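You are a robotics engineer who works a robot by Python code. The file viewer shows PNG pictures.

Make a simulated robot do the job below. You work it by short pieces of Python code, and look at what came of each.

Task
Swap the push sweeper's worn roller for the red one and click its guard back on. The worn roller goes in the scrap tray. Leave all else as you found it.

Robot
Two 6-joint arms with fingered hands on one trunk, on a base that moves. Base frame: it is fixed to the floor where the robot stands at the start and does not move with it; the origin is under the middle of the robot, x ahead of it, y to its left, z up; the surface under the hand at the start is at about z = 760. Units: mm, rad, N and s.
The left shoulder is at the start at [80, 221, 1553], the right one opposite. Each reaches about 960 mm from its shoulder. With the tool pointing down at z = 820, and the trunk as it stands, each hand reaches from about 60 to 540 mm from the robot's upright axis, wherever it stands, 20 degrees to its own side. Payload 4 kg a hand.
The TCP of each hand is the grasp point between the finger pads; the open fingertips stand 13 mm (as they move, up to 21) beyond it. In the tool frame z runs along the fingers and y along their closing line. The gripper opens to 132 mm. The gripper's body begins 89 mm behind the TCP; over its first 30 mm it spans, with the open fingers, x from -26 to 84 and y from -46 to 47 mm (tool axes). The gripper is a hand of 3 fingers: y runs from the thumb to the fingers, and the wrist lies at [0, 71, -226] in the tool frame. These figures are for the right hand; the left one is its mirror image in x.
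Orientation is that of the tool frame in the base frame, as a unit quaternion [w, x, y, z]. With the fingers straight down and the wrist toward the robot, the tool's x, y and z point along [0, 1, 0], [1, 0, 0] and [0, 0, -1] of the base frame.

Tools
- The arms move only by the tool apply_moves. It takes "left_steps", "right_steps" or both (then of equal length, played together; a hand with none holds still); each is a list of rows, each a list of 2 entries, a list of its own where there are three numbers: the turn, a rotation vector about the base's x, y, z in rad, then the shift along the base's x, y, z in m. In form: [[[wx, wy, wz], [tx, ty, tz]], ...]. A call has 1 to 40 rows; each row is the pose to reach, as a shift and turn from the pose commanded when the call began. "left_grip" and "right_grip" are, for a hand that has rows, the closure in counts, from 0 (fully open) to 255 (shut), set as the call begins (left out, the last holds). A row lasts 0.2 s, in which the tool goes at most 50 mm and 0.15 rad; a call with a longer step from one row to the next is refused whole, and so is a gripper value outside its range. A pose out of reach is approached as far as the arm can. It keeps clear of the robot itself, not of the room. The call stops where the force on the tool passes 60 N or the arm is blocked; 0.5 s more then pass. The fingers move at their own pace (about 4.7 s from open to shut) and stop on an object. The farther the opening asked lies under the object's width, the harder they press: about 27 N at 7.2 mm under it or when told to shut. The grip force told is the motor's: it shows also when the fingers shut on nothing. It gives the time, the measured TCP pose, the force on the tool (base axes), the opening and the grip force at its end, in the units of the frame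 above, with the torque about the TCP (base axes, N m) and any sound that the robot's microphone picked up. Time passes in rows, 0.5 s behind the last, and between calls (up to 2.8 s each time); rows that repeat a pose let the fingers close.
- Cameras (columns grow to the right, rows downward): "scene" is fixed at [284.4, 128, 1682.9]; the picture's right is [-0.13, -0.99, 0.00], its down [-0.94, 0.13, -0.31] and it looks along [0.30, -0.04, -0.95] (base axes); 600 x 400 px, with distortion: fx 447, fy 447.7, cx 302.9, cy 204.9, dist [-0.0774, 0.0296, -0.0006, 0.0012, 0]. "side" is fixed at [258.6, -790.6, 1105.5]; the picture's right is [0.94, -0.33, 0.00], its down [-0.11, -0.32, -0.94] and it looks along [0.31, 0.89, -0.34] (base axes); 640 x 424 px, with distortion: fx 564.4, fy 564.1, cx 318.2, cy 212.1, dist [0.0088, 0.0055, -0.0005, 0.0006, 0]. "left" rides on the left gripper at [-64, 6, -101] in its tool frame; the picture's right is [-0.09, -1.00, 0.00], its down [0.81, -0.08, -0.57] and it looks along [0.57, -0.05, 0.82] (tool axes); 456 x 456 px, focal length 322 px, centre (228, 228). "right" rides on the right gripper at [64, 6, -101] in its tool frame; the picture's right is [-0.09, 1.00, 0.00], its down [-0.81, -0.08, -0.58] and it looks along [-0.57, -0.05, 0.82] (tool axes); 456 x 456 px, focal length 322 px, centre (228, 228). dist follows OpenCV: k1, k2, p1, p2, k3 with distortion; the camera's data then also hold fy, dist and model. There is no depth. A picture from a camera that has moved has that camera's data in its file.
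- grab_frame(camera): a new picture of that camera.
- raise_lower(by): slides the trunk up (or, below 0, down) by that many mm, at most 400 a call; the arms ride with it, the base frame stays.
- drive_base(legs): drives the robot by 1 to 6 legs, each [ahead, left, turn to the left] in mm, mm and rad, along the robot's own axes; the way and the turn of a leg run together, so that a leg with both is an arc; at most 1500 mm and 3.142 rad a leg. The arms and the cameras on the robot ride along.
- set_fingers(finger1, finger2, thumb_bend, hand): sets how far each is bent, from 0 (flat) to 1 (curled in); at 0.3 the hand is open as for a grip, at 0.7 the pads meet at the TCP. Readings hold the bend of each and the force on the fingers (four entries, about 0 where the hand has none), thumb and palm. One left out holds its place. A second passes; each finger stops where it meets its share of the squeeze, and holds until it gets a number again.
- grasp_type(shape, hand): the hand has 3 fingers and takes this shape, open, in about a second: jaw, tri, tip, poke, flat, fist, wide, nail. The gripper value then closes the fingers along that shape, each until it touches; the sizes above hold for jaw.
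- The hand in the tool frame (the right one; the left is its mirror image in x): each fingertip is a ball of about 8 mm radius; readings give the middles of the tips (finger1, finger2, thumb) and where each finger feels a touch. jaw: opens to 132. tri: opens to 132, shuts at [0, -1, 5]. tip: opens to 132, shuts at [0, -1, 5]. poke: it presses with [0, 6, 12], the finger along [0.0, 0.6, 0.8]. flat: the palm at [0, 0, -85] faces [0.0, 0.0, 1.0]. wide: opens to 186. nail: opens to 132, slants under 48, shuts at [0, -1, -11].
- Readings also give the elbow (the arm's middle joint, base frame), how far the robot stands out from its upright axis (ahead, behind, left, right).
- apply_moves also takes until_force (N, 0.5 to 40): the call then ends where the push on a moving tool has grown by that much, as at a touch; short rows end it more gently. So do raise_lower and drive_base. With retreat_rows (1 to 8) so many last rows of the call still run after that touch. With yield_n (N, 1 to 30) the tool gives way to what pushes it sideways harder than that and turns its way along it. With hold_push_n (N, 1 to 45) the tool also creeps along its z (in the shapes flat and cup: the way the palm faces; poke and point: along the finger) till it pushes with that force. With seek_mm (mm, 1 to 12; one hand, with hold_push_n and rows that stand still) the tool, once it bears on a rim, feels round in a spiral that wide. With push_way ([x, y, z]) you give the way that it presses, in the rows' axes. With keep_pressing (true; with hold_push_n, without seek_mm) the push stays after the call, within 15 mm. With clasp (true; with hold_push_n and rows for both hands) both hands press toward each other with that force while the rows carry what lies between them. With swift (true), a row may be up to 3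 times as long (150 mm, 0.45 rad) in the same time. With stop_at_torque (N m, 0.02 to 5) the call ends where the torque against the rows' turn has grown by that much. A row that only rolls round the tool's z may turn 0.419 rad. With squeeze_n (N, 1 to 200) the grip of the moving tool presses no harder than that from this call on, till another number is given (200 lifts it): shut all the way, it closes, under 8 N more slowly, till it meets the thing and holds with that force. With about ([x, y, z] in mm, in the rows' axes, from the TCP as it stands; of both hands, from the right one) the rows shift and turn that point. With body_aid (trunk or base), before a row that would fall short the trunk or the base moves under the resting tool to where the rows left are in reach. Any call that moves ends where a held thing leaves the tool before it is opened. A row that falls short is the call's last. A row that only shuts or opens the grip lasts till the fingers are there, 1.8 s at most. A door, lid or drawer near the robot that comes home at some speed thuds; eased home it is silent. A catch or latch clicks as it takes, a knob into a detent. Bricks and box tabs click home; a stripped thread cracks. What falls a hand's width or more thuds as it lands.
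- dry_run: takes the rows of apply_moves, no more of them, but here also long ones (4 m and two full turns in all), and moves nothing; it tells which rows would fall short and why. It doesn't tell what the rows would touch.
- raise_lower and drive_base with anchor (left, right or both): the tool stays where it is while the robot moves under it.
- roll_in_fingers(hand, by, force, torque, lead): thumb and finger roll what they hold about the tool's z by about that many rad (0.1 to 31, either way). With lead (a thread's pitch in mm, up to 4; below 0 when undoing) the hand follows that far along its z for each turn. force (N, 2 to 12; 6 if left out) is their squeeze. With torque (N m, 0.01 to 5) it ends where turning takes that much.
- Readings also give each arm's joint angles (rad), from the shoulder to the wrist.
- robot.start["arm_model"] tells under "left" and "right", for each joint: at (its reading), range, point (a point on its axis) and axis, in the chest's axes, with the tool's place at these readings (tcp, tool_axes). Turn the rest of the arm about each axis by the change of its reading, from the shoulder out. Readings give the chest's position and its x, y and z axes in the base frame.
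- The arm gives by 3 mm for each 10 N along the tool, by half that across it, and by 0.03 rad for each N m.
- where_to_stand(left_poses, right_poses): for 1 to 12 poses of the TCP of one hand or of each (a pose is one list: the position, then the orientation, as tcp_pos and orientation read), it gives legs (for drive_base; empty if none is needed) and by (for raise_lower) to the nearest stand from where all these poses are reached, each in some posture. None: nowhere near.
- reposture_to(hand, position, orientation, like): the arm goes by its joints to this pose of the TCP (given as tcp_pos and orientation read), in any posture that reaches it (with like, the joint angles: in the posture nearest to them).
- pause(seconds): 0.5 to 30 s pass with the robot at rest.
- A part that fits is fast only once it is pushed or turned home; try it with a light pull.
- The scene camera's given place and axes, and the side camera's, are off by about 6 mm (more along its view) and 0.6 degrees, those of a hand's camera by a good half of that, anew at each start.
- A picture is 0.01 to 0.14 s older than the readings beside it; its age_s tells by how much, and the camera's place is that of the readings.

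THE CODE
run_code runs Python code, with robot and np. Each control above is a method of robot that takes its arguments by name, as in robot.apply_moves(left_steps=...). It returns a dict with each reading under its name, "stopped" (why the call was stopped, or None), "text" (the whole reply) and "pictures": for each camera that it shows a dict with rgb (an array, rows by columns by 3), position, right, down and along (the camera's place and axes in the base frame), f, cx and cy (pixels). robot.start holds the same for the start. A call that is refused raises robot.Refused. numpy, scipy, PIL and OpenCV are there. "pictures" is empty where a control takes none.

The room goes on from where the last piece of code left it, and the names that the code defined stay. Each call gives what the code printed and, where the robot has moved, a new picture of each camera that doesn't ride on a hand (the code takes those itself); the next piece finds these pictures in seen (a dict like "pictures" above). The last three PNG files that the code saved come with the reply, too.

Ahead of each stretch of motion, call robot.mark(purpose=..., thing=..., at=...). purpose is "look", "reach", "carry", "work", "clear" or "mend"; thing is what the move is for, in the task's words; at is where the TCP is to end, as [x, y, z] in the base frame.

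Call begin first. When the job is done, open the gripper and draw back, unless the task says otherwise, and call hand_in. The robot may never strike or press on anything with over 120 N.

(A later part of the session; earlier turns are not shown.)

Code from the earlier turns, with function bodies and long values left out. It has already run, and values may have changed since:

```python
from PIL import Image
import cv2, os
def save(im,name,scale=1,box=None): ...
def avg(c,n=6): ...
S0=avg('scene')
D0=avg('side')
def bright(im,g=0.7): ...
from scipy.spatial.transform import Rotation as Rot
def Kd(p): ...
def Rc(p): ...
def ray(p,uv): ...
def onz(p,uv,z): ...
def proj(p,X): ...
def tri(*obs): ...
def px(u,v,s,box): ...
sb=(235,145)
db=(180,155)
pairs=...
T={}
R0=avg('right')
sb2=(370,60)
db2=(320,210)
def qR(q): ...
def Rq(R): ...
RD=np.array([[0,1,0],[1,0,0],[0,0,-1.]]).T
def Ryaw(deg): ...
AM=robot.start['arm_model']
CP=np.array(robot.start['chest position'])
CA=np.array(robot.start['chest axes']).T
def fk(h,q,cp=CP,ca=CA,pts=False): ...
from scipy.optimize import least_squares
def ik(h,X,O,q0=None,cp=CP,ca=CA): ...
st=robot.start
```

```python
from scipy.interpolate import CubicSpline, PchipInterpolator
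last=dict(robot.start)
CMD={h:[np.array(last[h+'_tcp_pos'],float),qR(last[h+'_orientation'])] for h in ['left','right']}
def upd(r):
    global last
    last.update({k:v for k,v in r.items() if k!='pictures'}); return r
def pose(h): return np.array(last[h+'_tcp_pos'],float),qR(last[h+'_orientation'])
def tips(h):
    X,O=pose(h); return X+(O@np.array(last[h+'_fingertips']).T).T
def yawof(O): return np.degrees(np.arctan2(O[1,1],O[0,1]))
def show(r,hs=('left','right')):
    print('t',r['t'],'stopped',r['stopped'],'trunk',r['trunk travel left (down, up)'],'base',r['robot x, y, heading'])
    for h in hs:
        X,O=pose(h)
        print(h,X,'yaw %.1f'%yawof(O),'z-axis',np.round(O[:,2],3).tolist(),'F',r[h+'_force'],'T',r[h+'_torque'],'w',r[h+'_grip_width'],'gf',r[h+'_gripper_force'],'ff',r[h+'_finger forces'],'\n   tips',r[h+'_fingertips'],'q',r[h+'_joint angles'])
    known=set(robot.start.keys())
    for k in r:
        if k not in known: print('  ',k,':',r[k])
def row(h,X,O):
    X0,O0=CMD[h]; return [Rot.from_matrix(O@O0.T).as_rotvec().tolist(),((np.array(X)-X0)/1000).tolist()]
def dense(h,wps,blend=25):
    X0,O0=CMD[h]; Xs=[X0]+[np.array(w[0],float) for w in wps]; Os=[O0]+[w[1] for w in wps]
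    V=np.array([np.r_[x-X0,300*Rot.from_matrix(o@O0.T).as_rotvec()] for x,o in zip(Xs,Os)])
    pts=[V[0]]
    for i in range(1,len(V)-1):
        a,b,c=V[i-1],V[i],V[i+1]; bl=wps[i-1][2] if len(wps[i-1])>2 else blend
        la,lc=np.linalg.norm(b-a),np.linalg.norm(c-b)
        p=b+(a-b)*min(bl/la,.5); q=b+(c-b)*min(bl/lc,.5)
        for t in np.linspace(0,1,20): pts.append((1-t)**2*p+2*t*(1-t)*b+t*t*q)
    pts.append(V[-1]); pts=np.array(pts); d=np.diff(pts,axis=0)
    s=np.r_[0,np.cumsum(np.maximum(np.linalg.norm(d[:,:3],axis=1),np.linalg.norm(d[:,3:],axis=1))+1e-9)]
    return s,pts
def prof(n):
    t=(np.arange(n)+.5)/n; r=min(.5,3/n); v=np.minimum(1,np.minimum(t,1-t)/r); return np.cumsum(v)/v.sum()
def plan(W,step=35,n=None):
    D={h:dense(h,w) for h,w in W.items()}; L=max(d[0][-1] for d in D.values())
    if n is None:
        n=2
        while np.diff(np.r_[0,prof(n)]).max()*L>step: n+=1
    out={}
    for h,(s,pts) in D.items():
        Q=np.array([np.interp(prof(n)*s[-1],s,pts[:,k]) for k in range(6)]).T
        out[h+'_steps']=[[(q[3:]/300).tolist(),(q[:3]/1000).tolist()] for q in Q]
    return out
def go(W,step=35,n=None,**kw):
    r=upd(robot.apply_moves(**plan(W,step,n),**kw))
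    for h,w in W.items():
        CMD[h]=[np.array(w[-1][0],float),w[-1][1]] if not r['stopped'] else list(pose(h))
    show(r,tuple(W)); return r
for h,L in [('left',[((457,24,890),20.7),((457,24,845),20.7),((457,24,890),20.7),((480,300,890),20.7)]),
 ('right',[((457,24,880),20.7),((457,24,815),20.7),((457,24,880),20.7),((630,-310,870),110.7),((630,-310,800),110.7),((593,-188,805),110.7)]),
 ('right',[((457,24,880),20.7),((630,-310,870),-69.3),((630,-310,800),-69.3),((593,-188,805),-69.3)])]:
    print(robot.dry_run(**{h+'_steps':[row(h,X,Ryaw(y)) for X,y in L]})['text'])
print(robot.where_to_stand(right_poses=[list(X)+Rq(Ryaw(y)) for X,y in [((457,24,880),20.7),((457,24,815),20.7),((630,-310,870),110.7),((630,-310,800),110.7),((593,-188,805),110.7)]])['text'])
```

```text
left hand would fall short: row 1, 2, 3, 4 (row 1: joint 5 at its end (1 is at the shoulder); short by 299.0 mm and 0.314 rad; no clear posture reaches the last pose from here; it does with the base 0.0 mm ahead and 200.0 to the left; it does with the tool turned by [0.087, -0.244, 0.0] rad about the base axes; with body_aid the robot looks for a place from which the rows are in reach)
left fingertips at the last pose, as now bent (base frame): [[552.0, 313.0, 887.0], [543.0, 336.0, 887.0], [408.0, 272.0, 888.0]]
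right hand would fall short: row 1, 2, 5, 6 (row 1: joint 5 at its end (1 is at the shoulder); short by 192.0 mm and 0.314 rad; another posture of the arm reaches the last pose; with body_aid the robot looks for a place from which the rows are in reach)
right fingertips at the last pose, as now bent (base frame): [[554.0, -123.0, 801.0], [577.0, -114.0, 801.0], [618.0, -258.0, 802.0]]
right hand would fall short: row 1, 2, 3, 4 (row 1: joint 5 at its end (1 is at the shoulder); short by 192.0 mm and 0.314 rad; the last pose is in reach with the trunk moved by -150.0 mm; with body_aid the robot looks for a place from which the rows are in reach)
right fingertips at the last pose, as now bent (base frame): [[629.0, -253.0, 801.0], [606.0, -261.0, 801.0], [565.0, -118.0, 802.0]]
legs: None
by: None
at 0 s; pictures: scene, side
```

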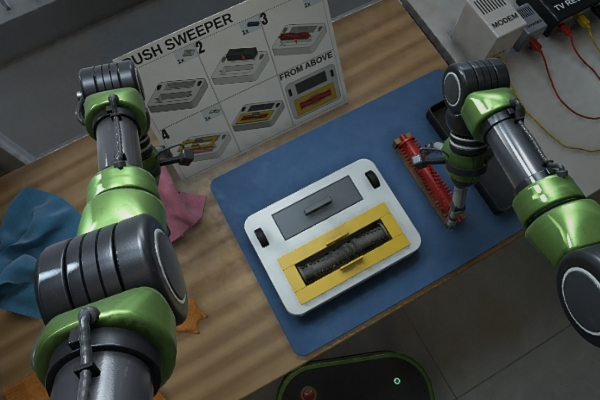

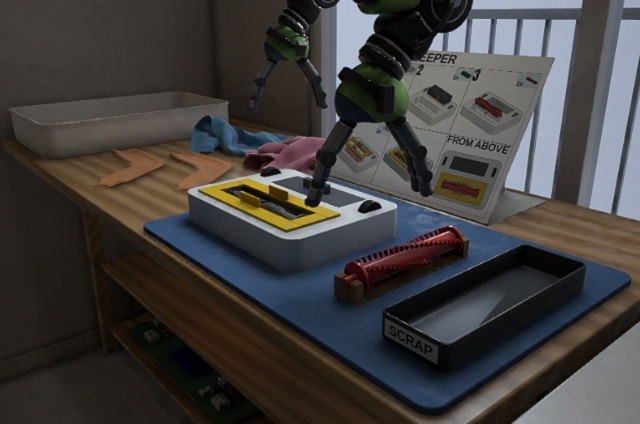

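```python
def iks(h,X,O,dz=0,dxy=(0,0)):
    out=[];rg=np.array(AM[h]['range'])
    for q5,q6,q7 in [(0,-1.5,0),(-1,-1,-1.5),(1,-1,1.5),(-.5,-.5,-2.7),(.5,-.5,2.7),(0,.5,2.8),(0,.5,-2.8),(2,1,1),(-2,1,-1)]:
        q,e=ik(h,np.array(X,float),O,[0,.3,0,1.1,q5,q6,q7],cp=CP+[dxy[0],dxy[1],dz])
        q=(q+np.pi)%(2*np.pi)-np.pi
        if not any(np.abs(q-o[0]).max()<.05 for o in out) and q[3]>.15:
            out.append((q,e,bool(np.all(q>=rg[:,0]-1e-3) and np.all(q<=rg[:,1]+1e-3))))
    return out
for dz in [0,-60]:
  print('dz',dz)
  for h,X,y in [('left',(457,24,845),20.7),('left',(457,24,885),20.7),('left',(457,24,845),200.7),('left',(457,24,900),200.7),('left',(400,300,900),200.7),
   ('right',(457,24,812),200.7),('right',(457,24,900),200.7),('right',(593,-188,805),110.7),('right',(630,-310,795),110.7),('right',(630,-310,890),110.7),('right',(593,-188,805),-69.3)]:
    print(h,X,y,[(np.round(q,2).tolist(),e,ok) for q,e,ok in iks(h,X,Ryaw(y),dz)])
for z in [810,820,840,860,870,880]:
    print(z,robot.where_to_stand(right_poses=[[457,24,z]+Rq(Ryaw(20.7))])['text'].replace('\n',' '),'|',robot.where_to_stand(right_poses=[[457,24,z]+Rq(Ryaw(200.7))])['text'].replace('\n',' '),'|',robot.where_to_stand(left_poses=[[457,24,z+30]+Rq(Ryaw(20.7))])['text'].replace('\n',' '))
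```

```text
dz 0
left (457, 24, 845) 20.7 [([-0.37, 0.34, 0.0, 0.92, 0.45, -1.79, 0.71], np.float64(0.0), True), ([-0.37, 0.34, 0.0, 0.92, -2.69, 1.79, -2.43], np.float64(0.0), True)]
left (457, 24, 885) 20.7 [([-0.37, 0.29, 0.0, 1.11, 0.47, -1.93, 0.78], np.float64(0.0), True), ([-0.37, 0.29, 0.0, 1.11, -2.67, 1.93, -2.36], np.float64(0.0), True)]
left (457, 24, 845) 200.7 [([-0.62, 0.05, 0.0, 1.31, -0.67, -1.03, -1.91], np.float64(0.0), True), ([-0.62, 0.05, 0.0, 1.31, 2.47, 1.03, 1.24], np.float64(0.0), True)]
left (457, 24, 900) 200.7 [([-0.62, 0.01, 0.0, 1.52, -0.62, -1.17, -2.02], np.float64(0.0), True), ([-0.62, 0.01, 0.0, 1.52, 2.52, 1.17, 1.12], np.float64(0.0), True)]
left (400, 300, 900) 200.7 [([0.21, -0.31, 0.0, 1.82, -0.13, -0.82, -2.94], np.float64(0.0), True), ([0.21, -0.31, 0.0, 1.82, 3.01, 0.82, 0.2], np.float64(0.0), False)]
right (457, 24, 812) 200.7 [([-0.62, 0.08, 0.0, 1.17, -0.3, -0.59, -2.69], np.float64(0.0), True), ([-0.62, 0.08, 0.0, 1.17, 2.84, 0.59, 0.45], np.float64(0.0), True)]
right (457, 24, 900) 200.7 [([-0.62, 0.01, 0.0, 1.52, -0.22, -0.86, -2.8], np.float64(0.0), True), ([-0.62, 0.01, 0.0, 1.52, 2.93, 0.86, 0.34], np.float64(0.0), False)]
right (593, -188, 805) 110.7 [([-0.2, 0.66, 0.0, 0.21, -0.88, -0.96, -1.17], np.float64(0.4), True), ([-0.2, 0.66, 0.0, 0.21, 2.26, 0.96, 1.97], np.float64(0.4), True)]
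right (630, -310, 795) 110.7 [([0.05, 0.66, -0.0, 0.21, -0.98, -0.76, -1.28], np.float64(21.7), True), ([0.05, 0.66, 0.0, 0.21, 2.17, 0.76, 1.86], np.float64(21.7), True)]
right (630, -310, 890) 110.7 [([0.04, 0.47, 0.0, 0.86, -0.71, -1.13, -1.72], np.float64(0.0), True), ([0.04, 0.47, 0.0, 0.86, 2.43, 1.13, 1.42], np.float64(0.0), True)]
right (593, -188, 805) -69.3 [([0.05, 0.69, -0.0, 0.21, 0.66, -1.23, 0.82], np.float64(21.4), True), ([0.05, 0.69, 0.0, 0.21, -2.48, 1.23, -2.33], np.float64(21.4), True)]
dz -60
left (457, 24, 845) 20.7 [([-0.37, 0.28, 0.0, 1.2, 0.49, -1.98, 0.81], np.float64(0.0), True), ([-0.37, 0.28, 0.0, 1.2, -2.65, 1.98, -2.33], np.float64(0.0), True)]
left (457, 24, 885) 20.7 [([-0.37, 0.26, 0.0, 1.34, 0.52, -2.09, 0.88], np.float64(0.0), False), ([-0.37, 0.26, 0.0, 1.34, -2.62, 2.09, -2.26], np.float64(0.0), False)]
left (457, 24, 845) 200.7 [([-0.62, 0.01, 0.0, 1.54, -0.61, -1.18, -2.03], np.float64(0.0), True), ([-0.62, 0.01, 0.0, 1.54, 2.53, 1.18, 1.11], np.float64(0.0), True)]
left (457, 24, 900) 200.7 [([-0.62, -0.0, 0.0, 1.71, -0.58, -1.32, -2.13], np.float64(0.0), True), ([-0.62, -0.0, 0.0, 1.71, 2.56, 1.32, 1.02], np.float64(0.0), True)]
left (400, 300, 900) 200.7 [([0.21, -0.33, 0.0, 2.01, -0.11, -0.99, -2.97], np.float64(0.0), True), ([0.21, -0.33, 0.0, 2.01, 3.03, 0.99, 0.18], np.float64(0.0), False)]
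right (457, 24, 812) 200.7 [([-0.62, 0.02, 0.0, 1.42, -0.23, -0.78, -2.78], np.float64(0.0), True), ([-0.62, 0.02, 0.0, 1.42, 2.91, 0.78, 0.37], np.float64(0.0), False)]
right (457, 24, 900) 200.7 [([-0.62, -0.0, 0.0, 1.71, -0.19, -1.03, -2.85], np.float64(0.0), True), ([-0.62, -0.0, 0.0, 1.71, 2.95, 1.03, 0.3], np.float64(0.0), False)]
right (593, -188, 805) 110.7 [([-0.2, 0.4, 0.0, 0.89, -0.73, -1.26, -1.51], np.float64(0.0), True), ([-0.2, 0.4, 0.0, 0.89, 2.41, 1.26, 1.63], np.float64(0.0), True)]
right (630, -310, 795) 110.7 [([0.04, 0.55, 0.0, 0.61, -0.78, -1.0, -1.59], np.float64(0.0), True), ([0.04, 0.55, 0.0, 0.61, 2.37, 1.0, 1.55], np.float64(0.0), True)]
right (630, -310, 890) 110.7 [([0.04, 0.41, 0.0, 1.13, -0.66, -1.29, -1.87], np.float64(0.0), True), ([0.04, 0.41, 0.0, 1.13, 2.48, 1.29, 1.27], np.float64(0.0), True)]
right (593, -188, 805) -69.3 [([0.06, 0.59, 0.0, 0.56, 0.63, -1.5, 0.99], np.float64(0.0), True), ([0.06, 0.59, 0.0, 0.56, -2.51, 1.5, -2.15], np.float64(0.0), True)]
810 legs: [[150.0, 75.0, 0.0], [0.0, 0.0, 0.524]] by: 0.0 | legs: [] by: -100.0 | legs: [[150.0, -75.0, 0.0]] by: 0.0
820 legs: [[150.0, 75.0, 0.0], [0.0, 0.0, 0.262]] by: 0.0 | legs: [] by: -100.0 | legs: [[150.0, -75.0, 0.0]] by: 0.0
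840 legs: [[150.0, 0.0, 0.0], [0.0, 0.0, 0.524]] by: 0.0 | legs: [] by: -100.0 | legs: [[150.0, 0.0, 0.0]] by: 0.0
860 legs: [[150.0, -75.0, 0.0], [0.0, 0.0, 0.524]] by: 0.0 | legs: [] by: -100.0 | legs: [[150.0, 0.0, 0.0]] by: 0.0
870 legs: [[150.0, -75.0, 0.0], [0.0, 0.0, 0.524]] by: 0.0 | legs: [] by: -100.0 | legs: [[150.0, 0.0, 0.0]] by: 0.0
880 legs: [[225.0, -150.0, 0.0], [0.0, 0.0, 0.524]] by: 0.0 | legs: [] by: -100.0 | legs: [[75.0, 0.0, 0.0]] by: 0.0
at 0 s; pictures: scene, side
```

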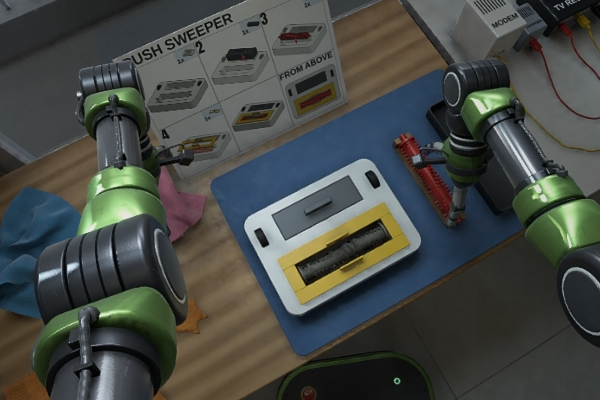

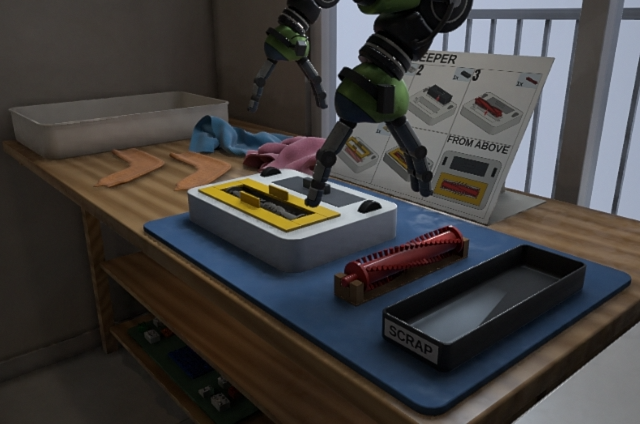

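```python
def dry(W,step=35):
    pl=plan(W,step); print({k:len(v) for k,v in pl.items()}); print(robot.dry_run(**pl)['text'])
def chk(h,wps,step=35):
    pl=plan({h:wps},step)[h+'_steps'];q=np.array(last[h+'_joint angles']);X0,O0=CMD[h]
    for w,t in pl:
        X=X0+1000*np.array(t);O=Rot.from_rotvec(w).as_matrix()@O0
        q,e=ik(h,X,O,q,cp=np.array(last['chest position']),ca=np.array(last['chest axes']).T);print(X,'%.0f'%yawof(O),q,e)
W=[((457,24,905),Ryaw(-159.3))]
chk('left',W);dry({'left':W})
dry({'left':W+[((457,24,843),Ryaw(-159.3))]})
print(robot.dry_run(left_steps=[row('left',X,Ryaw(y)) for X,y in [((520,185,912),-80),((457,24,905),-159.3),((457,24,843),-159.3),((457,24,900),-159.3),((420,300,960),-159.3)]])['text'])
print(robot.dry_run(right_steps=[row('right',X,Ryaw(y)) for X,y in [((540,-160,890),50),((510,-100,900),110),((457,24,950),200.7),((457,24,812),200.7)]])['text'])
print('sheet',tri((S0,(347,103)),(D0,(487,225))),onz(S0,(185,180),761),onz(S0,(112,59),1020))
```

```text
[585.9  343.47 919.2 ] -1 [ 0.21  0.76  0.    0.42 -0.15 -1.87 -0.22] 0.0
[583.19 336.76 918.9 ] -4 [ 0.19  0.72 -0.    0.51 -0.18 -1.9  -0.27] 0.0
[578.69 325.59 918.41] -10 [ 0.16  0.66  0.    0.61 -0.23 -1.94 -0.34] 0.0
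[573.28 312.19 917.81] -17 [ 0.13  0.6  -0.    0.71 -0.29 -1.96 -0.44] 0.0
[567.87 298.79 917.21] -23 [ 0.09  0.56  0.    0.8  -0.34 -1.97 -0.53] 0.0
[562.46 285.38 916.62] -30 [ 0.05  0.51  0.    0.87 -0.39 -1.97 -0.62] 0.0
[557.05 271.98 916.02] -36 [ 0.02  0.47  0.    0.94 -0.44 -1.96 -0.71] 0.0
[551.65 258.57 915.43] -43 [-0.02  0.43 -0.    1.   -0.48 -1.94 -0.79] 0.0
[546.24 245.17 914.83] -50 [-0.06  0.39 -0.    1.05 -0.52 -1.92 -0.87] 0.0
[540.83 231.76 914.24] -56 [-0.09  0.36  0.    1.11 -0.56 -1.9  -0.95] 0.0
[535.42 218.36 913.64] -63 [-0.13  0.32  0.    1.15 -0.59 -1.87 -1.03] 0.0
[530.01 204.96 913.04] -70 [-0.17  0.29  0.    1.2  -0.61 -1.83 -1.1 ] 0.0
[524.6  191.55 912.45] -76 [-0.21  0.26  0.    1.24 -0.64 -1.8  -1.18] 0.0
[519.2  178.15 911.85] -83 [-0.25  0.23  0.    1.28 -0.66 -1.76 -1.24] 0.0
[513.79 164.74 911.26] -90 [-0.28  0.2   0.    1.31 -0.67 -1.72 -1.31] 0.0
[508.38 151.34 910.66] -96 [-0.32  0.18 -0.    1.35 -0.68 -1.67 -1.38] 0.0
[502.97 137.94 910.06] -103 [-0.36  0.15 -0.    1.38 -0.69 -1.62 -1.44] 0.0
[497.56 124.53 909.47] -109 [-0.39  0.13 -0.    1.41 -0.7  -1.58 -1.51] 0.0
[492.15 111.13 908.87] -116 [-0.43  0.11  0.    1.43 -0.7  -1.53 -1.57] 0.0
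[486.75  97.72 908.28] -123 [-0.46  0.09  0.    1.45 -0.7  -1.48 -1.64] 0.0
[481.34  84.32 907.68] -129 [-0.49  0.07 -0.    1.47 -0.69 -1.42 -1.7 ] 0.0
[475.93  70.91 907.09] -136 [-0.52  0.05 -0.    1.49 -0.68 -1.37 -1.77] 0.0
[470.52  57.51 906.49] -143 [-0.55  0.04  0.    1.51 -0.67 -1.32 -1.84] 0.0
[465.11  44.11 905.89] -149 [-0.58  0.02  0.    1.52 -0.65 -1.26 -1.91] 0.0
[460.61  32.94 905.4 ] -155 [-0.6   0.01 -0.    1.53 -0.63 -1.22 -1.98] 0.0
[457.9   26.23 905.1 ] -158 [-0.61  0.01  0.    1.54 -0.62 -1.19 -2.02] 0.0
[457.  24. 905.] -159 [-0.62  0.01  0.    1.54 -0.61 -1.18 -2.03] 0.0
{'left_steps': 27}
every row is in reach
left fingertips at the last pose, as now bent (base frame): [[382.0, 8.0, 902.0], [390.0, -15.0, 902.0], [525.0, 49.0, 903.0]]
{'left_steps': 29}
every row is in reach
left fingertips at the last pose, as now bent (base frame): [[382.0, 8.0, 840.0], [390.0, -15.0, 840.0], [525.0, 49.0, 841.0]]
every row is in reach
left fingertips at the last pose, as now bent (base frame): [[345.0, 284.0, 957.0], [353.0, 261.0, 957.0], [488.0, 325.0, 958.0]]
right hand would fall short: row 3 (row 3: joint 5 at its end (1 is at the shoulder); short by 118.0 mm and 3.822 rad; another posture of the arm reaches the last pose; with body_aid the robot looks for a place from which the rows are in reach)
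right fingertips at the last pose, as now bent (base frame): [[391.0, -13.0, 808.0], [382.0, 9.0, 808.0], [526.0, 50.0, 809.0]]
sheet (array([819.47, -49.1 , 760.67]), [3.9, 3.9]) [671.86 340.56 761.  ] [ 812.48  401.5  1020.  ]
at 0 s; pictures: scene, side
```

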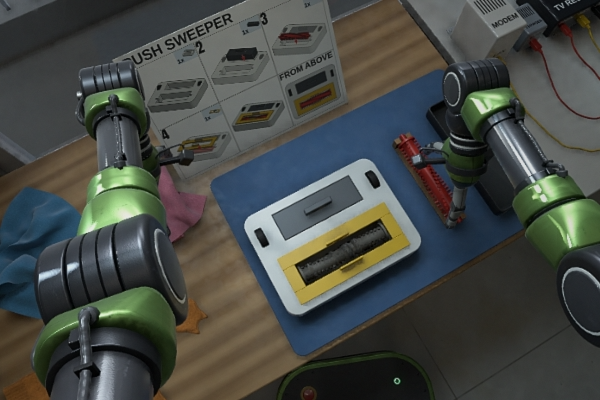

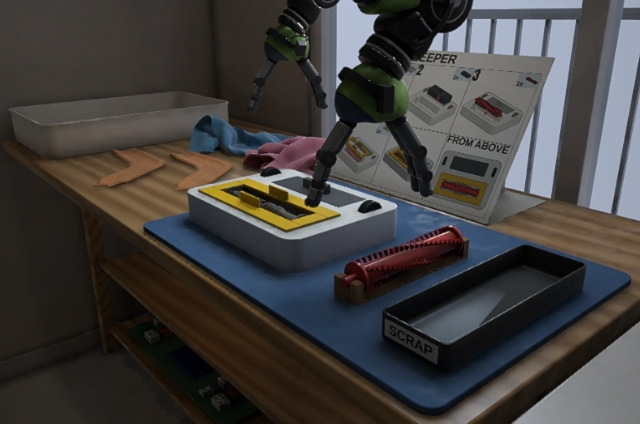

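```python
X0=CMD['right'][0]
print(robot.dry_run(right_steps=[[[0,0,np.radians(y)],((np.array(X)-X0)/1000).tolist()] for X,y in [((540,-160,890),50),((510,-100,900),110),((457,24,950),200.7),((457,24,812),200.7)]])['text'])
robot.mark(purpose='reach',thing='guard',at=[457,24,895])
r=go({'left':[((457,24,895),Ryaw(-159.3))]},step=40,left_grip=90)
print(r['text'])
L1=avg('left');S1=avg('scene');D1=avg('side');st1=dict(last)
save(bright(L1['rgb']),'a.png',2.5)
save(bright(D1['rgb']),'b.png',6,(180,115,410,265))
```

```text
every row is in reach
right fingertips at the last pose, as now bent (base frame): [[391.0, -13.0, 808.0], [382.0, 9.0, 808.0], [526.0, 51.0, 809.0]]
t 5.3 stopped None trunk [-806.0, 34.0] base [-1.4, 4.3, 0.002]
left [457.6  24.1 896.4] yaw -159.2 z-axis [-0.004, 0.001, -1.0] F [-0.1, -0.2, -0.3] T [-0.01, 0.03, 0.01] w 86.6 gf 0.0 ff [0.0, 0.0, 0.0, 0.1, 0.0, 0.1] 
   tips [[-12.1, 50.0, 6.0], [12.0, 49.3, 5.9], [-0.1, -51.5, 5.3]] q [-0.623, 0.01, 0.0, 1.51, -0.62, -1.168, -2.011]
   left joints allow a turn about the tool's z of : [0.698, -1.571]
t: 5.3
left_tcp_pos: [457.6, 24.1, 896.4]
left_orientation: [0.001, 0.823, -0.568, -0.002]
left_force: [-0.1, -0.2, -0.3]
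left_torque: [-0.01, 0.03, 0.01]
left_grip_width: 86.6
left_gripper_force: 0.0
left_shape: jaw
left_bend: [0.44, 0.44, 0.44]
left_finger forces: [0.0, 0.0, 0.0, 0.1, 0.0, 0.1]
left_fingertips: [[-12.1, 50.0, 6.0], [12.0, 49.3, 5.9], [-0.1, -51.5, 5.3]]
left_joint angles: [-0.623, 0.01, 0.0, 1.51, -0.62, -1.168, -2.011]
left_elbow: [112.3, 194.7, 1179.9]
right_tcp_pos: [540.9, -172.9, 889.9]
right_orientation: [0.0, 0.706, 0.708, -0.001]
right_force: [0.4, 0.6, -0.5]
right_torque: [-0.05, -0.02, 0.01]
right_grip_width: 131.9
right_gripper_force: 0.0
right_shape: jaw
right_bend: [0.3, 0.3, 0.3]
right_finger forces: [0.0, 0.0, 0.0, 0.0, 0.1, 0.0]
right_fingertips: [[11.3, 73.8, 6.0], [-11.9, 74.3, 5.3], [-0.1, -74.9, 3.6]]
right_joint angles: [-0.093, 0.489, 0.0, 0.826, 0.065, -2.011, 0.098]
right_elbow: [288.1, -202.2, 1239.5]
left joints allow a turn about the tool's z of: [0.698, -1.571]
trunk travel left (down, up): [-806.0, 34.0]
robot x, y, heading: [-1.4, 4.3, 0.002]
stands out: [669.0, 290.0, 320.0, 299.0]
chest position: [3.6, 0.2, 1552.8]
chest axes: [[1.0, 0.0, -0.0024], [0.0, 1.0, 0.0002], [0.0024, -0.0002, 1.0]]
at 5 s; pictures: scene, side, a.png, b.png
```

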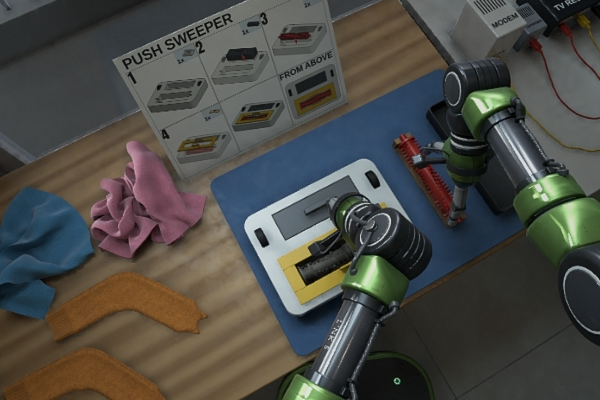

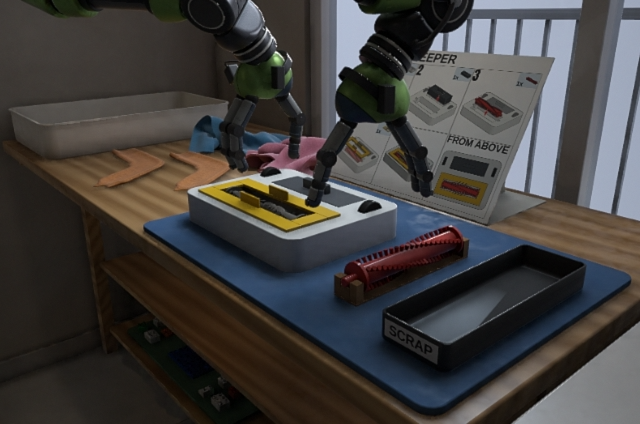

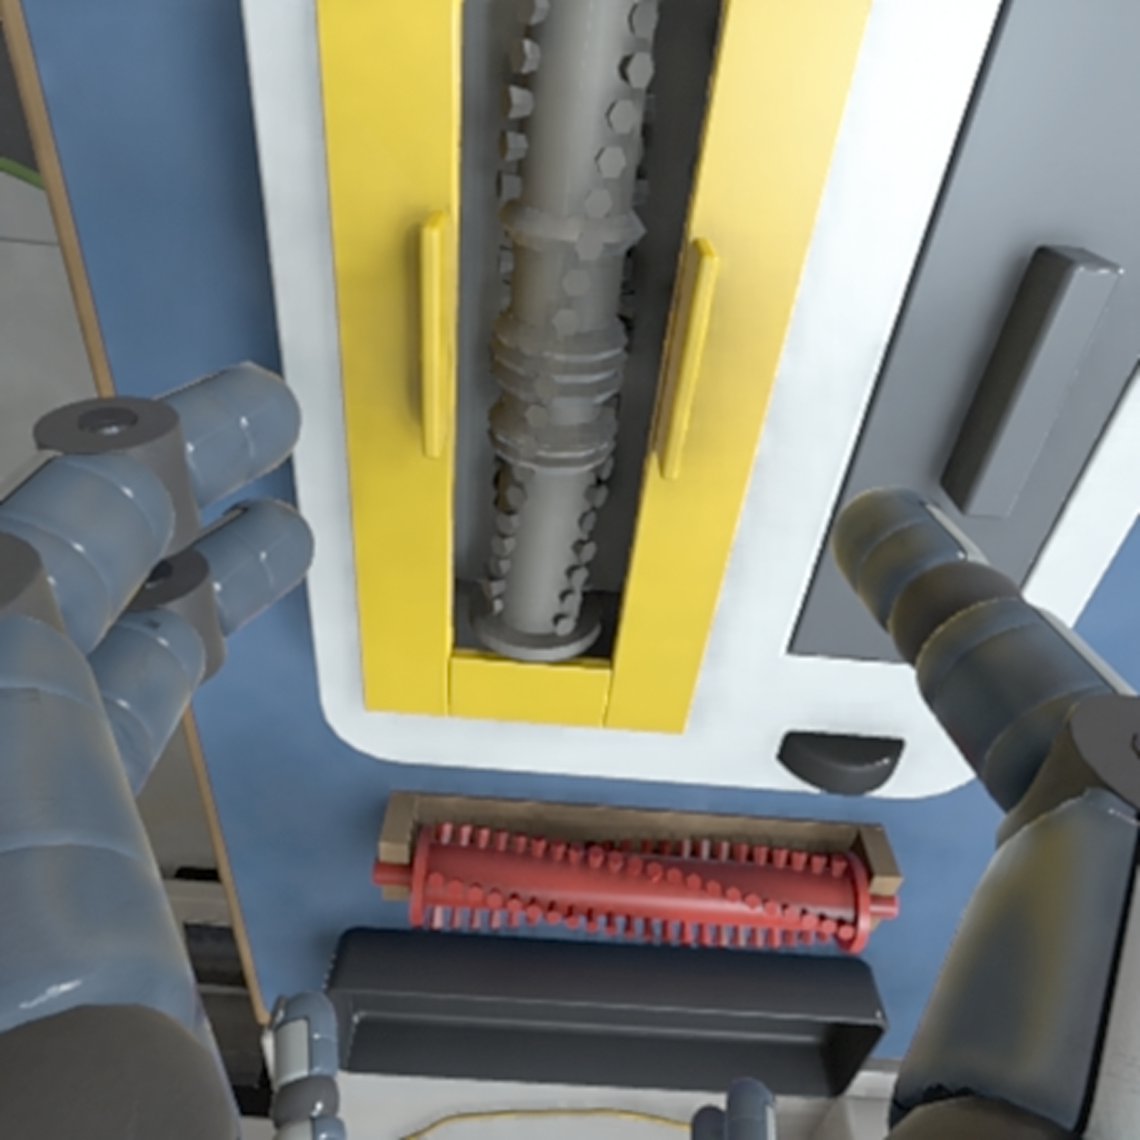

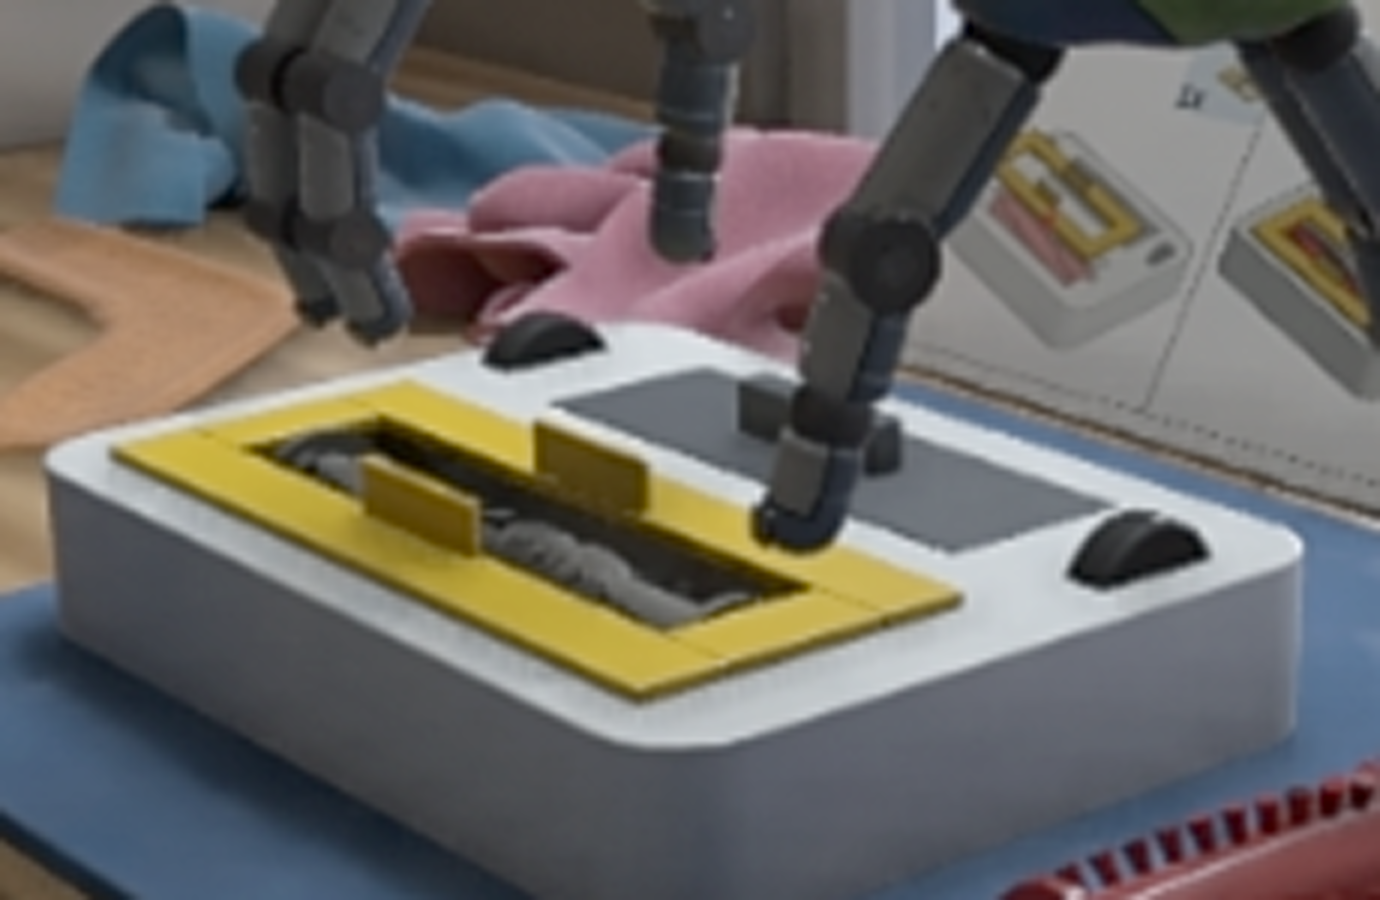

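```python
def tipsof(st,h):
    O=qR(st[h+'_orientation']);return np.array(st[h+'_tcp_pos'])+(O@np.array(st[h+'_fingertips']).T).T
def over(p,box,s,balls=(),pts=(),lines=(),g=.7):
    im=bright(p['rgb'],g)[box[1]:box[3],box[0]:box[2]];im=cv2.resize(np.ascontiguousarray(im),None,fx=s,fy=s,interpolation=cv2.INTER_CUBIC)
    f=lambda X:tuple(int(round(a)) for a in ((proj(p,X)[0]-box[:2]+.5)*s-.5))
    for X in balls:
        X=np.array(X,float);v=X-p['position'];v/=np.linalg.norm(v);a=np.cross(v,[.3,.5,.1]);a/=np.linalg.norm(a);b=np.cross(v,a)
        for t in np.linspace(0,6.28,24): cv2.circle(im,f(X+8*(a*np.cos(t)+b*np.sin(t))),1,(0,255,0),-1)
    for X in pts: cv2.drawMarker(im,f(X),(255,0,255),cv2.MARKER_CROSS,10,1)
    for A,B in lines: cv2.line(im,f(A),f(B),(0,255,255),1)
    return im
R1=avg('right')
tp=np.r_[tipsof(st1,'left'),tipsof(st1,'right')]
Image.fromarray(over(L1,(0,0,456,456),3,tp,T.values())).save('a.png')
Image.fromarray(over(D1,(210,130,450,240),6,tp,T.values())).save('b.png')
Image.fromarray(over(R1,(0,0,456,456),3,tp[3:],[T['g_nearR']])).save('c.png')
```

```text
at 5 s; pictures: a.png, b.png, c.png
```

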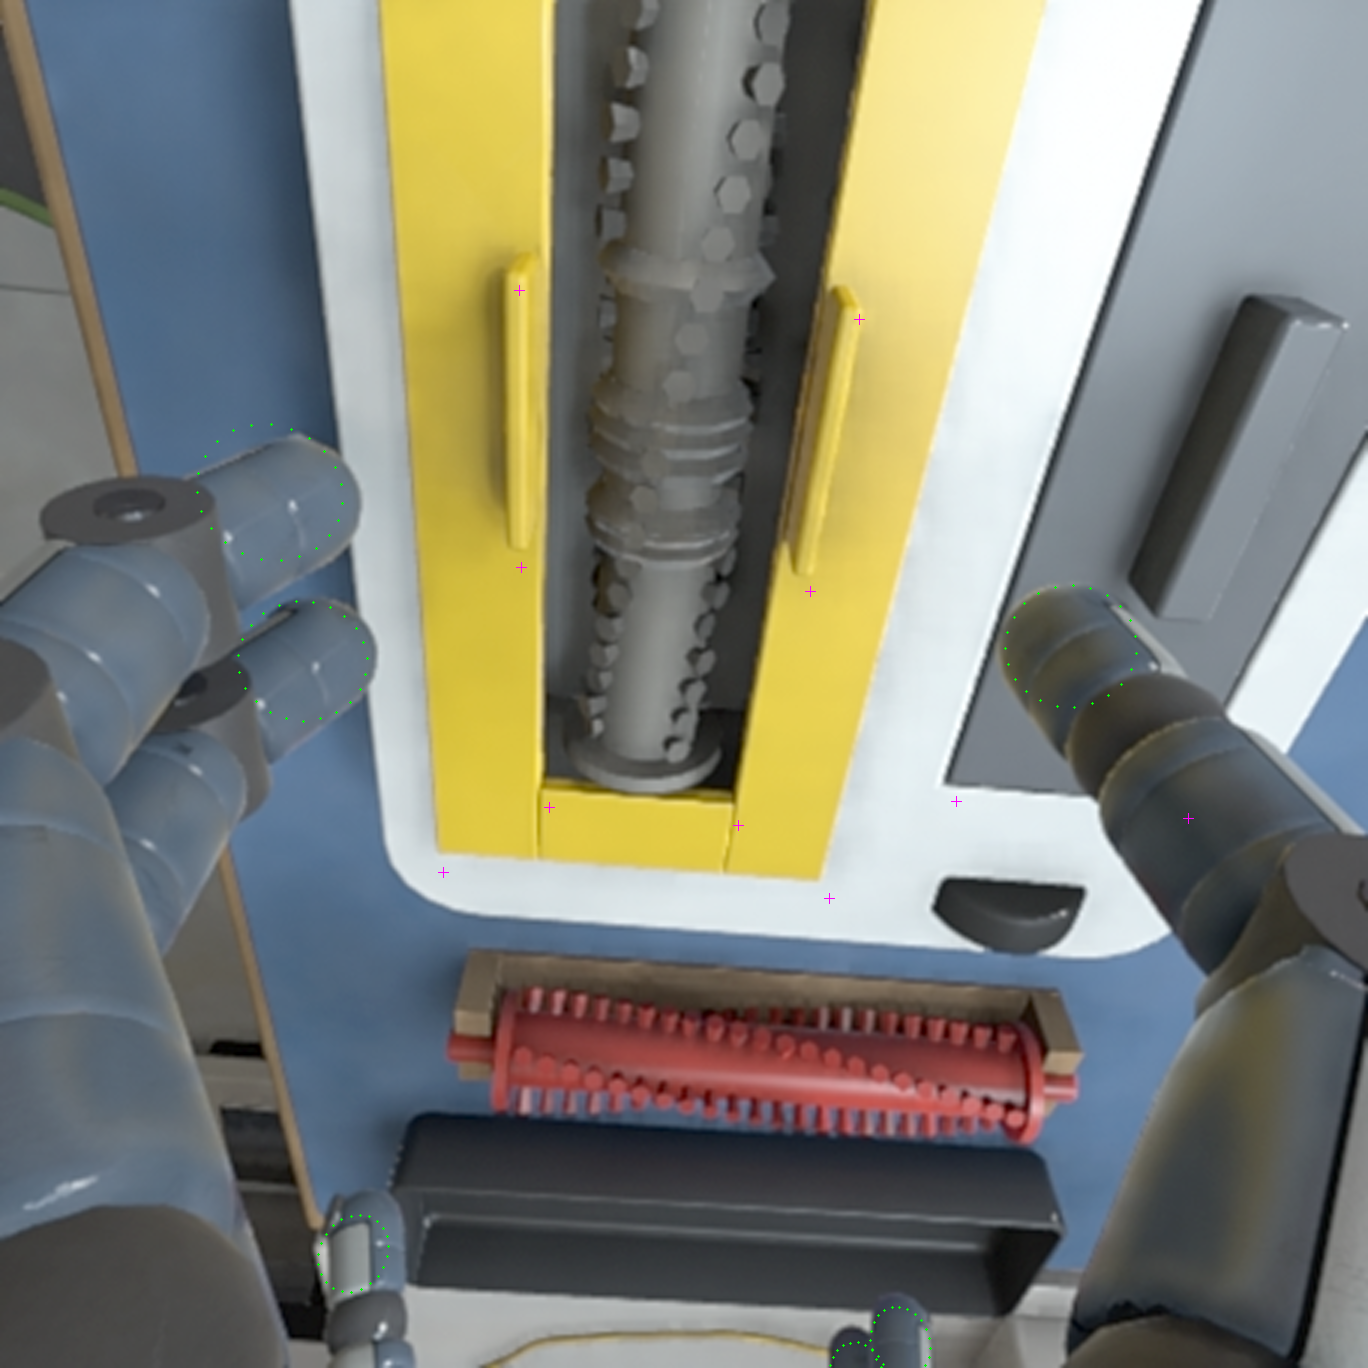

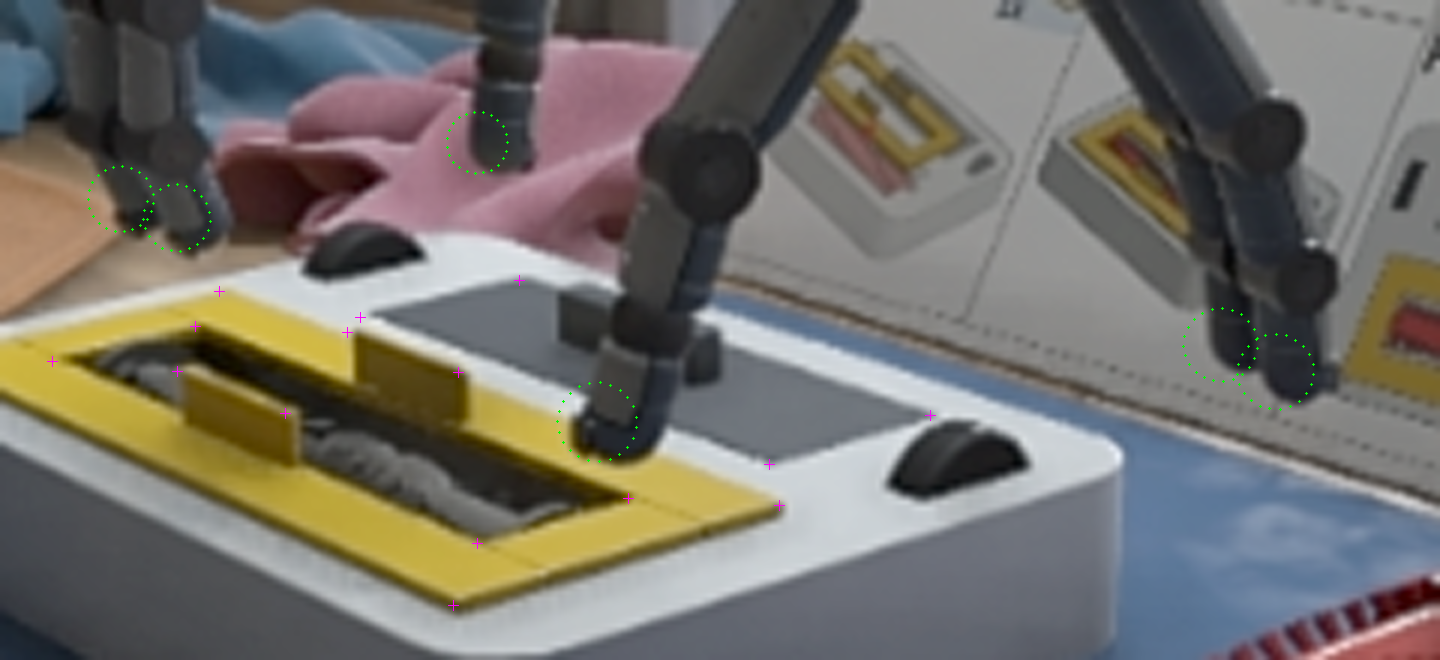

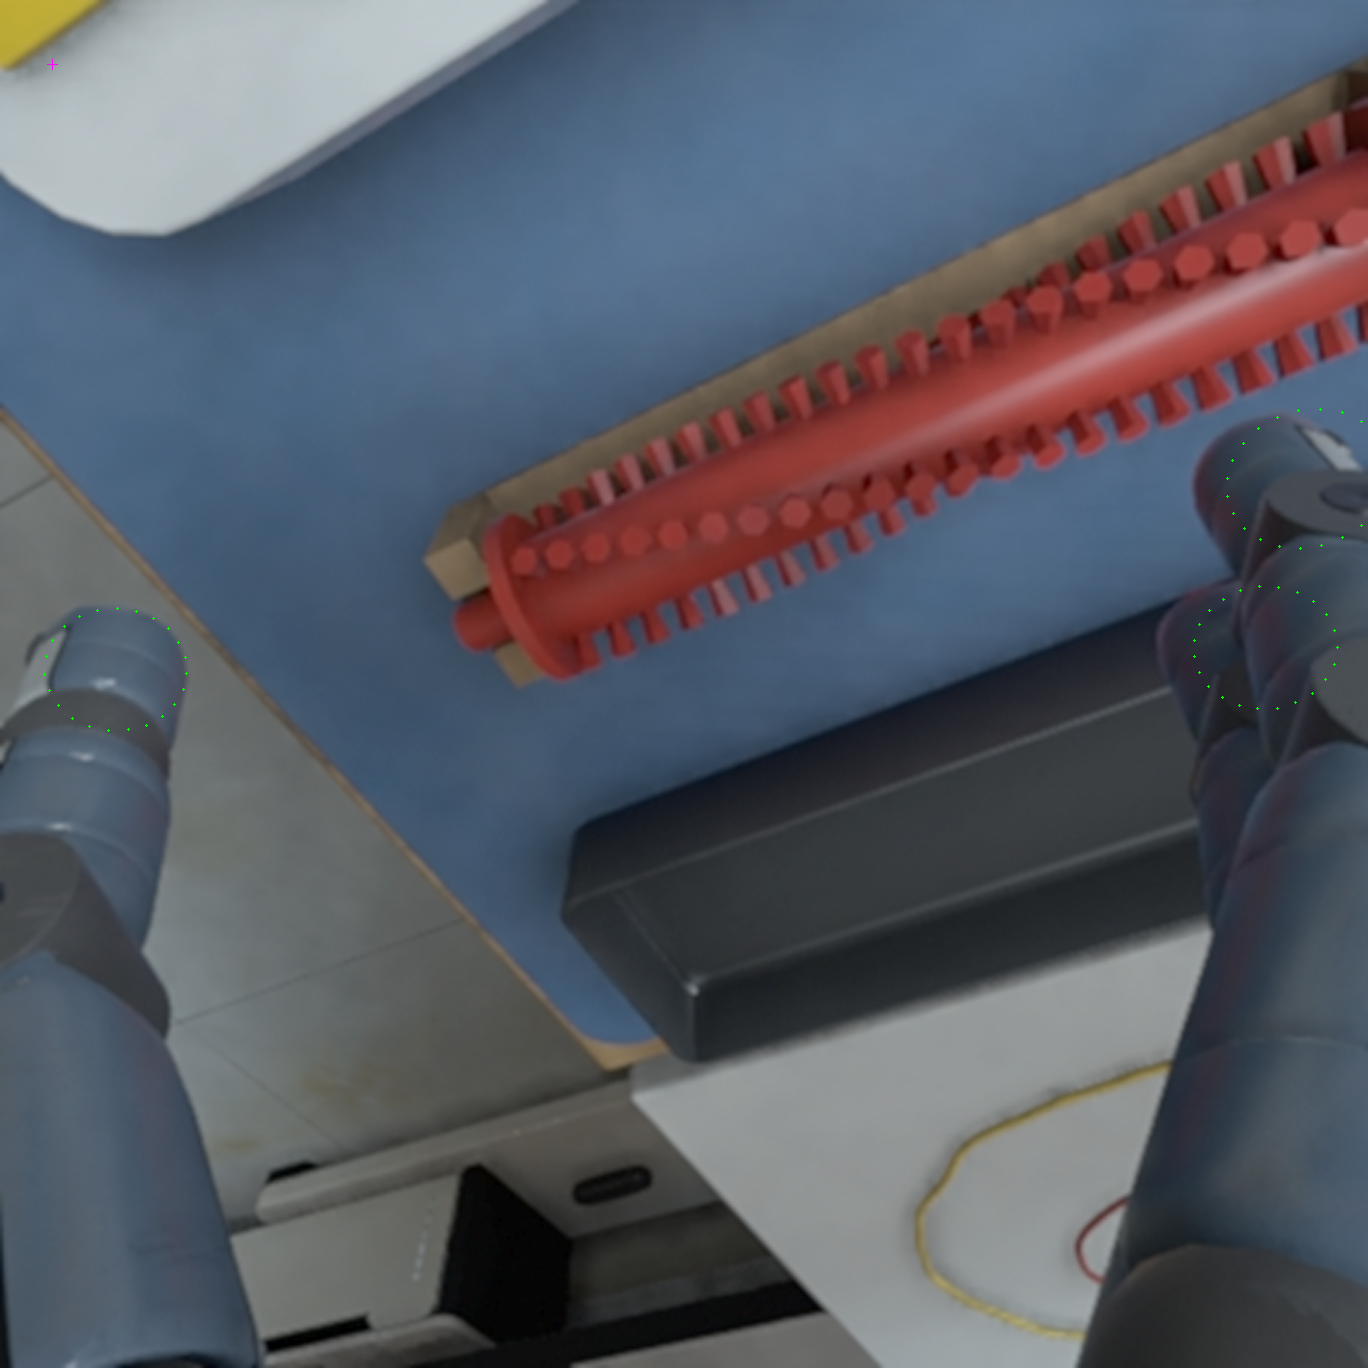

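```python
OBS=[] # (cam, pic, name or 3D, uv, sigma)
for k,(a,b) in pairs.items():
    OBS+= [('scene',S0,k,px(*a,6,sb),.5),('side',D0,k,px(*b,6,db),.6)]
z0=(0,0)
for k,uv in dict(g_nearR=(437,851),g_farR=(822,879),w_nearR=(542,787),w_farR=(733,803),bin_nearR=(945,783),tabN_L=(517,271),tabN_R=(519,548),tabF_L=(851,305),tabF_R=(804,574),blkNL=(454,1032),blkNR=(459,1077),blkFL=(1081,1068),pinN=(448,1047),pinF=(1076,1087),trayFL=(1058,1220)).items():
    OBS.append(('left',L1,k,px(*uv,3,z0),.8))
for k,uv in dict(g_nearR=(9,67),blkNL=(424,561),blkNR=(517,686),pinN=(462,630)).items():
    OBS.append(('right',R1,k,px(*uv,3,z0),1.))
for k,uv in dict(blkNL=(57,262),blkNR=(143,307),pinN=(97,287),blkFR=(596,118),trayFL=(815,139)).items(): OBS.append(('side',D0,k,px(*uv,4,db2),.7))
for k,uv in dict(blkNR=(577,936),pinN=(540,972),blkFR=(236,433),blkFL=(145,481),pinF=(189,449),trayFL=(355,288)).items(): OBS.append(('scene',S0,k,px(*uv,6,sb2),.7))
for i,uv in enumerate([(140,200),(197,217),(501,141),(1243,339),(1298,366),(627,422)]): OBS.append(('side',D1,tp[i],px(*uv,6,(210,130)),.8))
for i,uv in [(0,(290,497)),(1,(310,660)),(2,(1068,647)),(5,(366,1230)),(3,(900,1322))]: OBS.append(('left',L1,tp[i],px(*uv,3,z0),3))
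for i,uv in [(5,(116,668)),(3,(1275,485)),(4,(1230,645))]: OBS.append(('right',R1,tp[i],px(*uv,3,z0),4))
OBS.append(('scene',S0,tipsof(robot.start,'right')[2],px(483,985,6,sb2),1))
CN=['scene','side','left','right'];COR={c:np.zeros(6) for c in CN}
def cor(c,p,x=None):
    x=COR[c] if x is None else x;R=Rc(p);q=dict(p);R2=Rot.from_rotvec(x[3:]).as_matrix()@R
    q['position']=np.array(p['position'])+R.T@x[:3];q['right'],q['down'],q['along']=R2;return q
LEVEL=[['g_nearL','g_nearR','g_farR','g_farL','w_farL','w_farR','w_nearR','w_nearL'],['bin_farL','bin_nearL','bin_nearR','bin_farR'],['tabN_L','tabN_R','tabF_L','tabF_R'],['blkNL','blkNR','blkFL','blkFR'],['pinN','pinF']]
def bundle(verbose=True):
    names=sorted({o[2] for o in OBS if isinstance(o[2],str)})
    X0=[tri(*[(cor(o[0],o[1]),o[3]) for o in OBS if isinstance(o[2],str) and o[2]==n])[0] for n in names]
    sg=np.array([[4,4,7,.007,.007,.007]]*2+[[2,2,3.5,.004,.004,.004]]*2).ravel()
    def f(x):
        Pn=dict(zip(names,x[24:].reshape(-1,3)));res=[x[:24]/sg];cache={}
        for c,p,k,uv,s in OBS:
            i=CN.index(c)
            if id(p) not in cache: cache[id(p)]=cor(c,p,x[6*i:6*i+6])
            res.append((proj(cache[id(p)],Pn[k] if isinstance(k,str) else k)[0]-uv)/s)
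        for L in LEVEL:
            z=np.array([Pn[k][2] for k in L]);res.append((z-z.mean())/.2)
        return np.concatenate(res)
    s=least_squares(f,np.r_[np.concatenate([COR[c] for c in CN]),np.ravel(X0)],x_scale=np.r_[sg,np.ones(3*len(names))*2],loss='soft_l1',max_nfev=25)
    for i,c in enumerate(CN): COR[c]=s.x[6*i:6*i+6];print(c,COR[c][:3],np.degrees(COR[c][3:]))
    rr=s.fun[24:24+2*len(OBS)].reshape(-1,2);print('rms',np.sqrt((rr**2).mean()))
    for o,e in zip(OBS,rr):
        if np.abs(e).max()>2: print('  res',o[0],o[2],e)
    return dict(zip(names,s.x[24:].reshape(-1,3)))
B=bundle()
for k,v in B.items(): print(k,v)
G=np.mean([B[k] for k in LEVEL[0]],0);print('guard',G,'tabs',np.mean([B[k] for k in LEVEL[2]],0))
d=sum(B[a+'L']-B[a+'R'] for a in ['g_near','g_far','w_near','w_far']);print('yaw',np.degrees(np.arctan2(-d[0],d[1])))
```

```text
scene [-0.68 -1.29  3.6 ] [ 0.16 -0.04 -0.52]
side [-3.87 -0.61 -1.53] [ 0.08  0.13 -0.41]
left [-1.12 -0.03 -3.5 ] [0.31 0.01 0.1 ]
right [ 2.42 -0.25 -2.73] [-0.01 -0.06 -0.1 ]
rms 0.8928498654136826
  res left blkNL [-0.37 -7.63]
  res left blkFL [-0.02 -4.31]
bin_farL [548.65 156.72 818.87]
bin_farR [609.87 -10.08 818.92]
bin_nearL [493.21 136.19 818.87]
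bin_nearR [555.48 -30.79 818.9 ]
blkFL [ 687.97 -129.64  796.83]
blkFR [ 700.63 -164.52  796.78]
blkNL [ 480.64 -205.5   796.82]
blkNR [ 494.59 -241.18  796.76]
g_farL [456.26 157.37 823.73]
g_farR [542.49 -69.89 823.69]
g_nearL [364.24 122.19 823.7 ]
g_nearR [ 449.2  -105.8   823.67]
pinF [ 698.06 -145.13  796.57]
pinN [ 485.14 -224.69  796.57]
tabF_L [469.35  59.07 838.77]
tabF_R [487.19  13.27 838.79]
tabN_L [419.27  40.17 838.78]
tabN_R [436.7   -5.54 838.81]
trayFL [ 749.2  -219.61  801.73]
w_farL [441.95 125.11 823.73]
w_farR [509.02 -56.25 823.76]
w_nearL [398.23 108.47 823.71]
w_nearR [465.32 -72.1  823.76]
guard [453.34  26.14 823.72] tabs [453.13  26.74 838.79]
yaw 20.488680318838846
at 5 s; pictures: none, as the robot has not moved
```

```python
OBS=[o for o in OBS if not(o[0]=='left' and isinstance(o[2],str) and o[2] in('blkNL','blkFL'))]
YAW=20.5;U=np.array([np.cos(np.radians(YAW)),np.sin(np.radians(YAW)),0]);V=np.array([-U[1],U[0],0]);Z=np.array([0,0,1.])
robot.mark(purpose='reach',thing='guard',at=[453,26.5,839])
r=go({'left':[((452.6,26.4,865),Ryaw(YAW-180)),((452.6,26.4,838.5),Ryaw(YAW-180))]},step=8,left_grip=115,until_force=6)
L2=avg('left',3);D2=avg('side',3);st2=dict(last)
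Image.fromarray(over(cor('left',L2),(0,0,456,456),3,tips('left'),[B[k] for k in ['tabN_L','tabN_R','tabF_L','tabF_R','g_nearR','g_farR','w_nearR','w_farR','bin_nearR']])).save('a.png')
save(bright(D2['rgb']),'b.png',6,(180,115,410,265))
```

```text
t 9.2 stopped None trunk [-806.0, 34.0] base [-1.4, 4.3, 0.002]
left [450.4  26.1 840.8] yaw -159.6 z-axis [-0.007, 0.0, -1.0] F [-0.2, -0.9, 0.1] T [-0.01, 0.01, 0.0] w 72.1 gf 0.1 ff [0.0, 0.0, 0.1, 0.0, 0.0, 0.1] 
   tips [[-12.1, 44.2, 5.1], [12.6, 44.5, 4.8], [0.6, -45.1, 3.3]] q [-0.627, 0.028, 0.0, 1.321, -0.668, -1.031, -1.901]
   left joints allow a turn about the tool's z of : [0.698, -5.236]
at 9 s; pictures: scene, side, a.png, b.png
```

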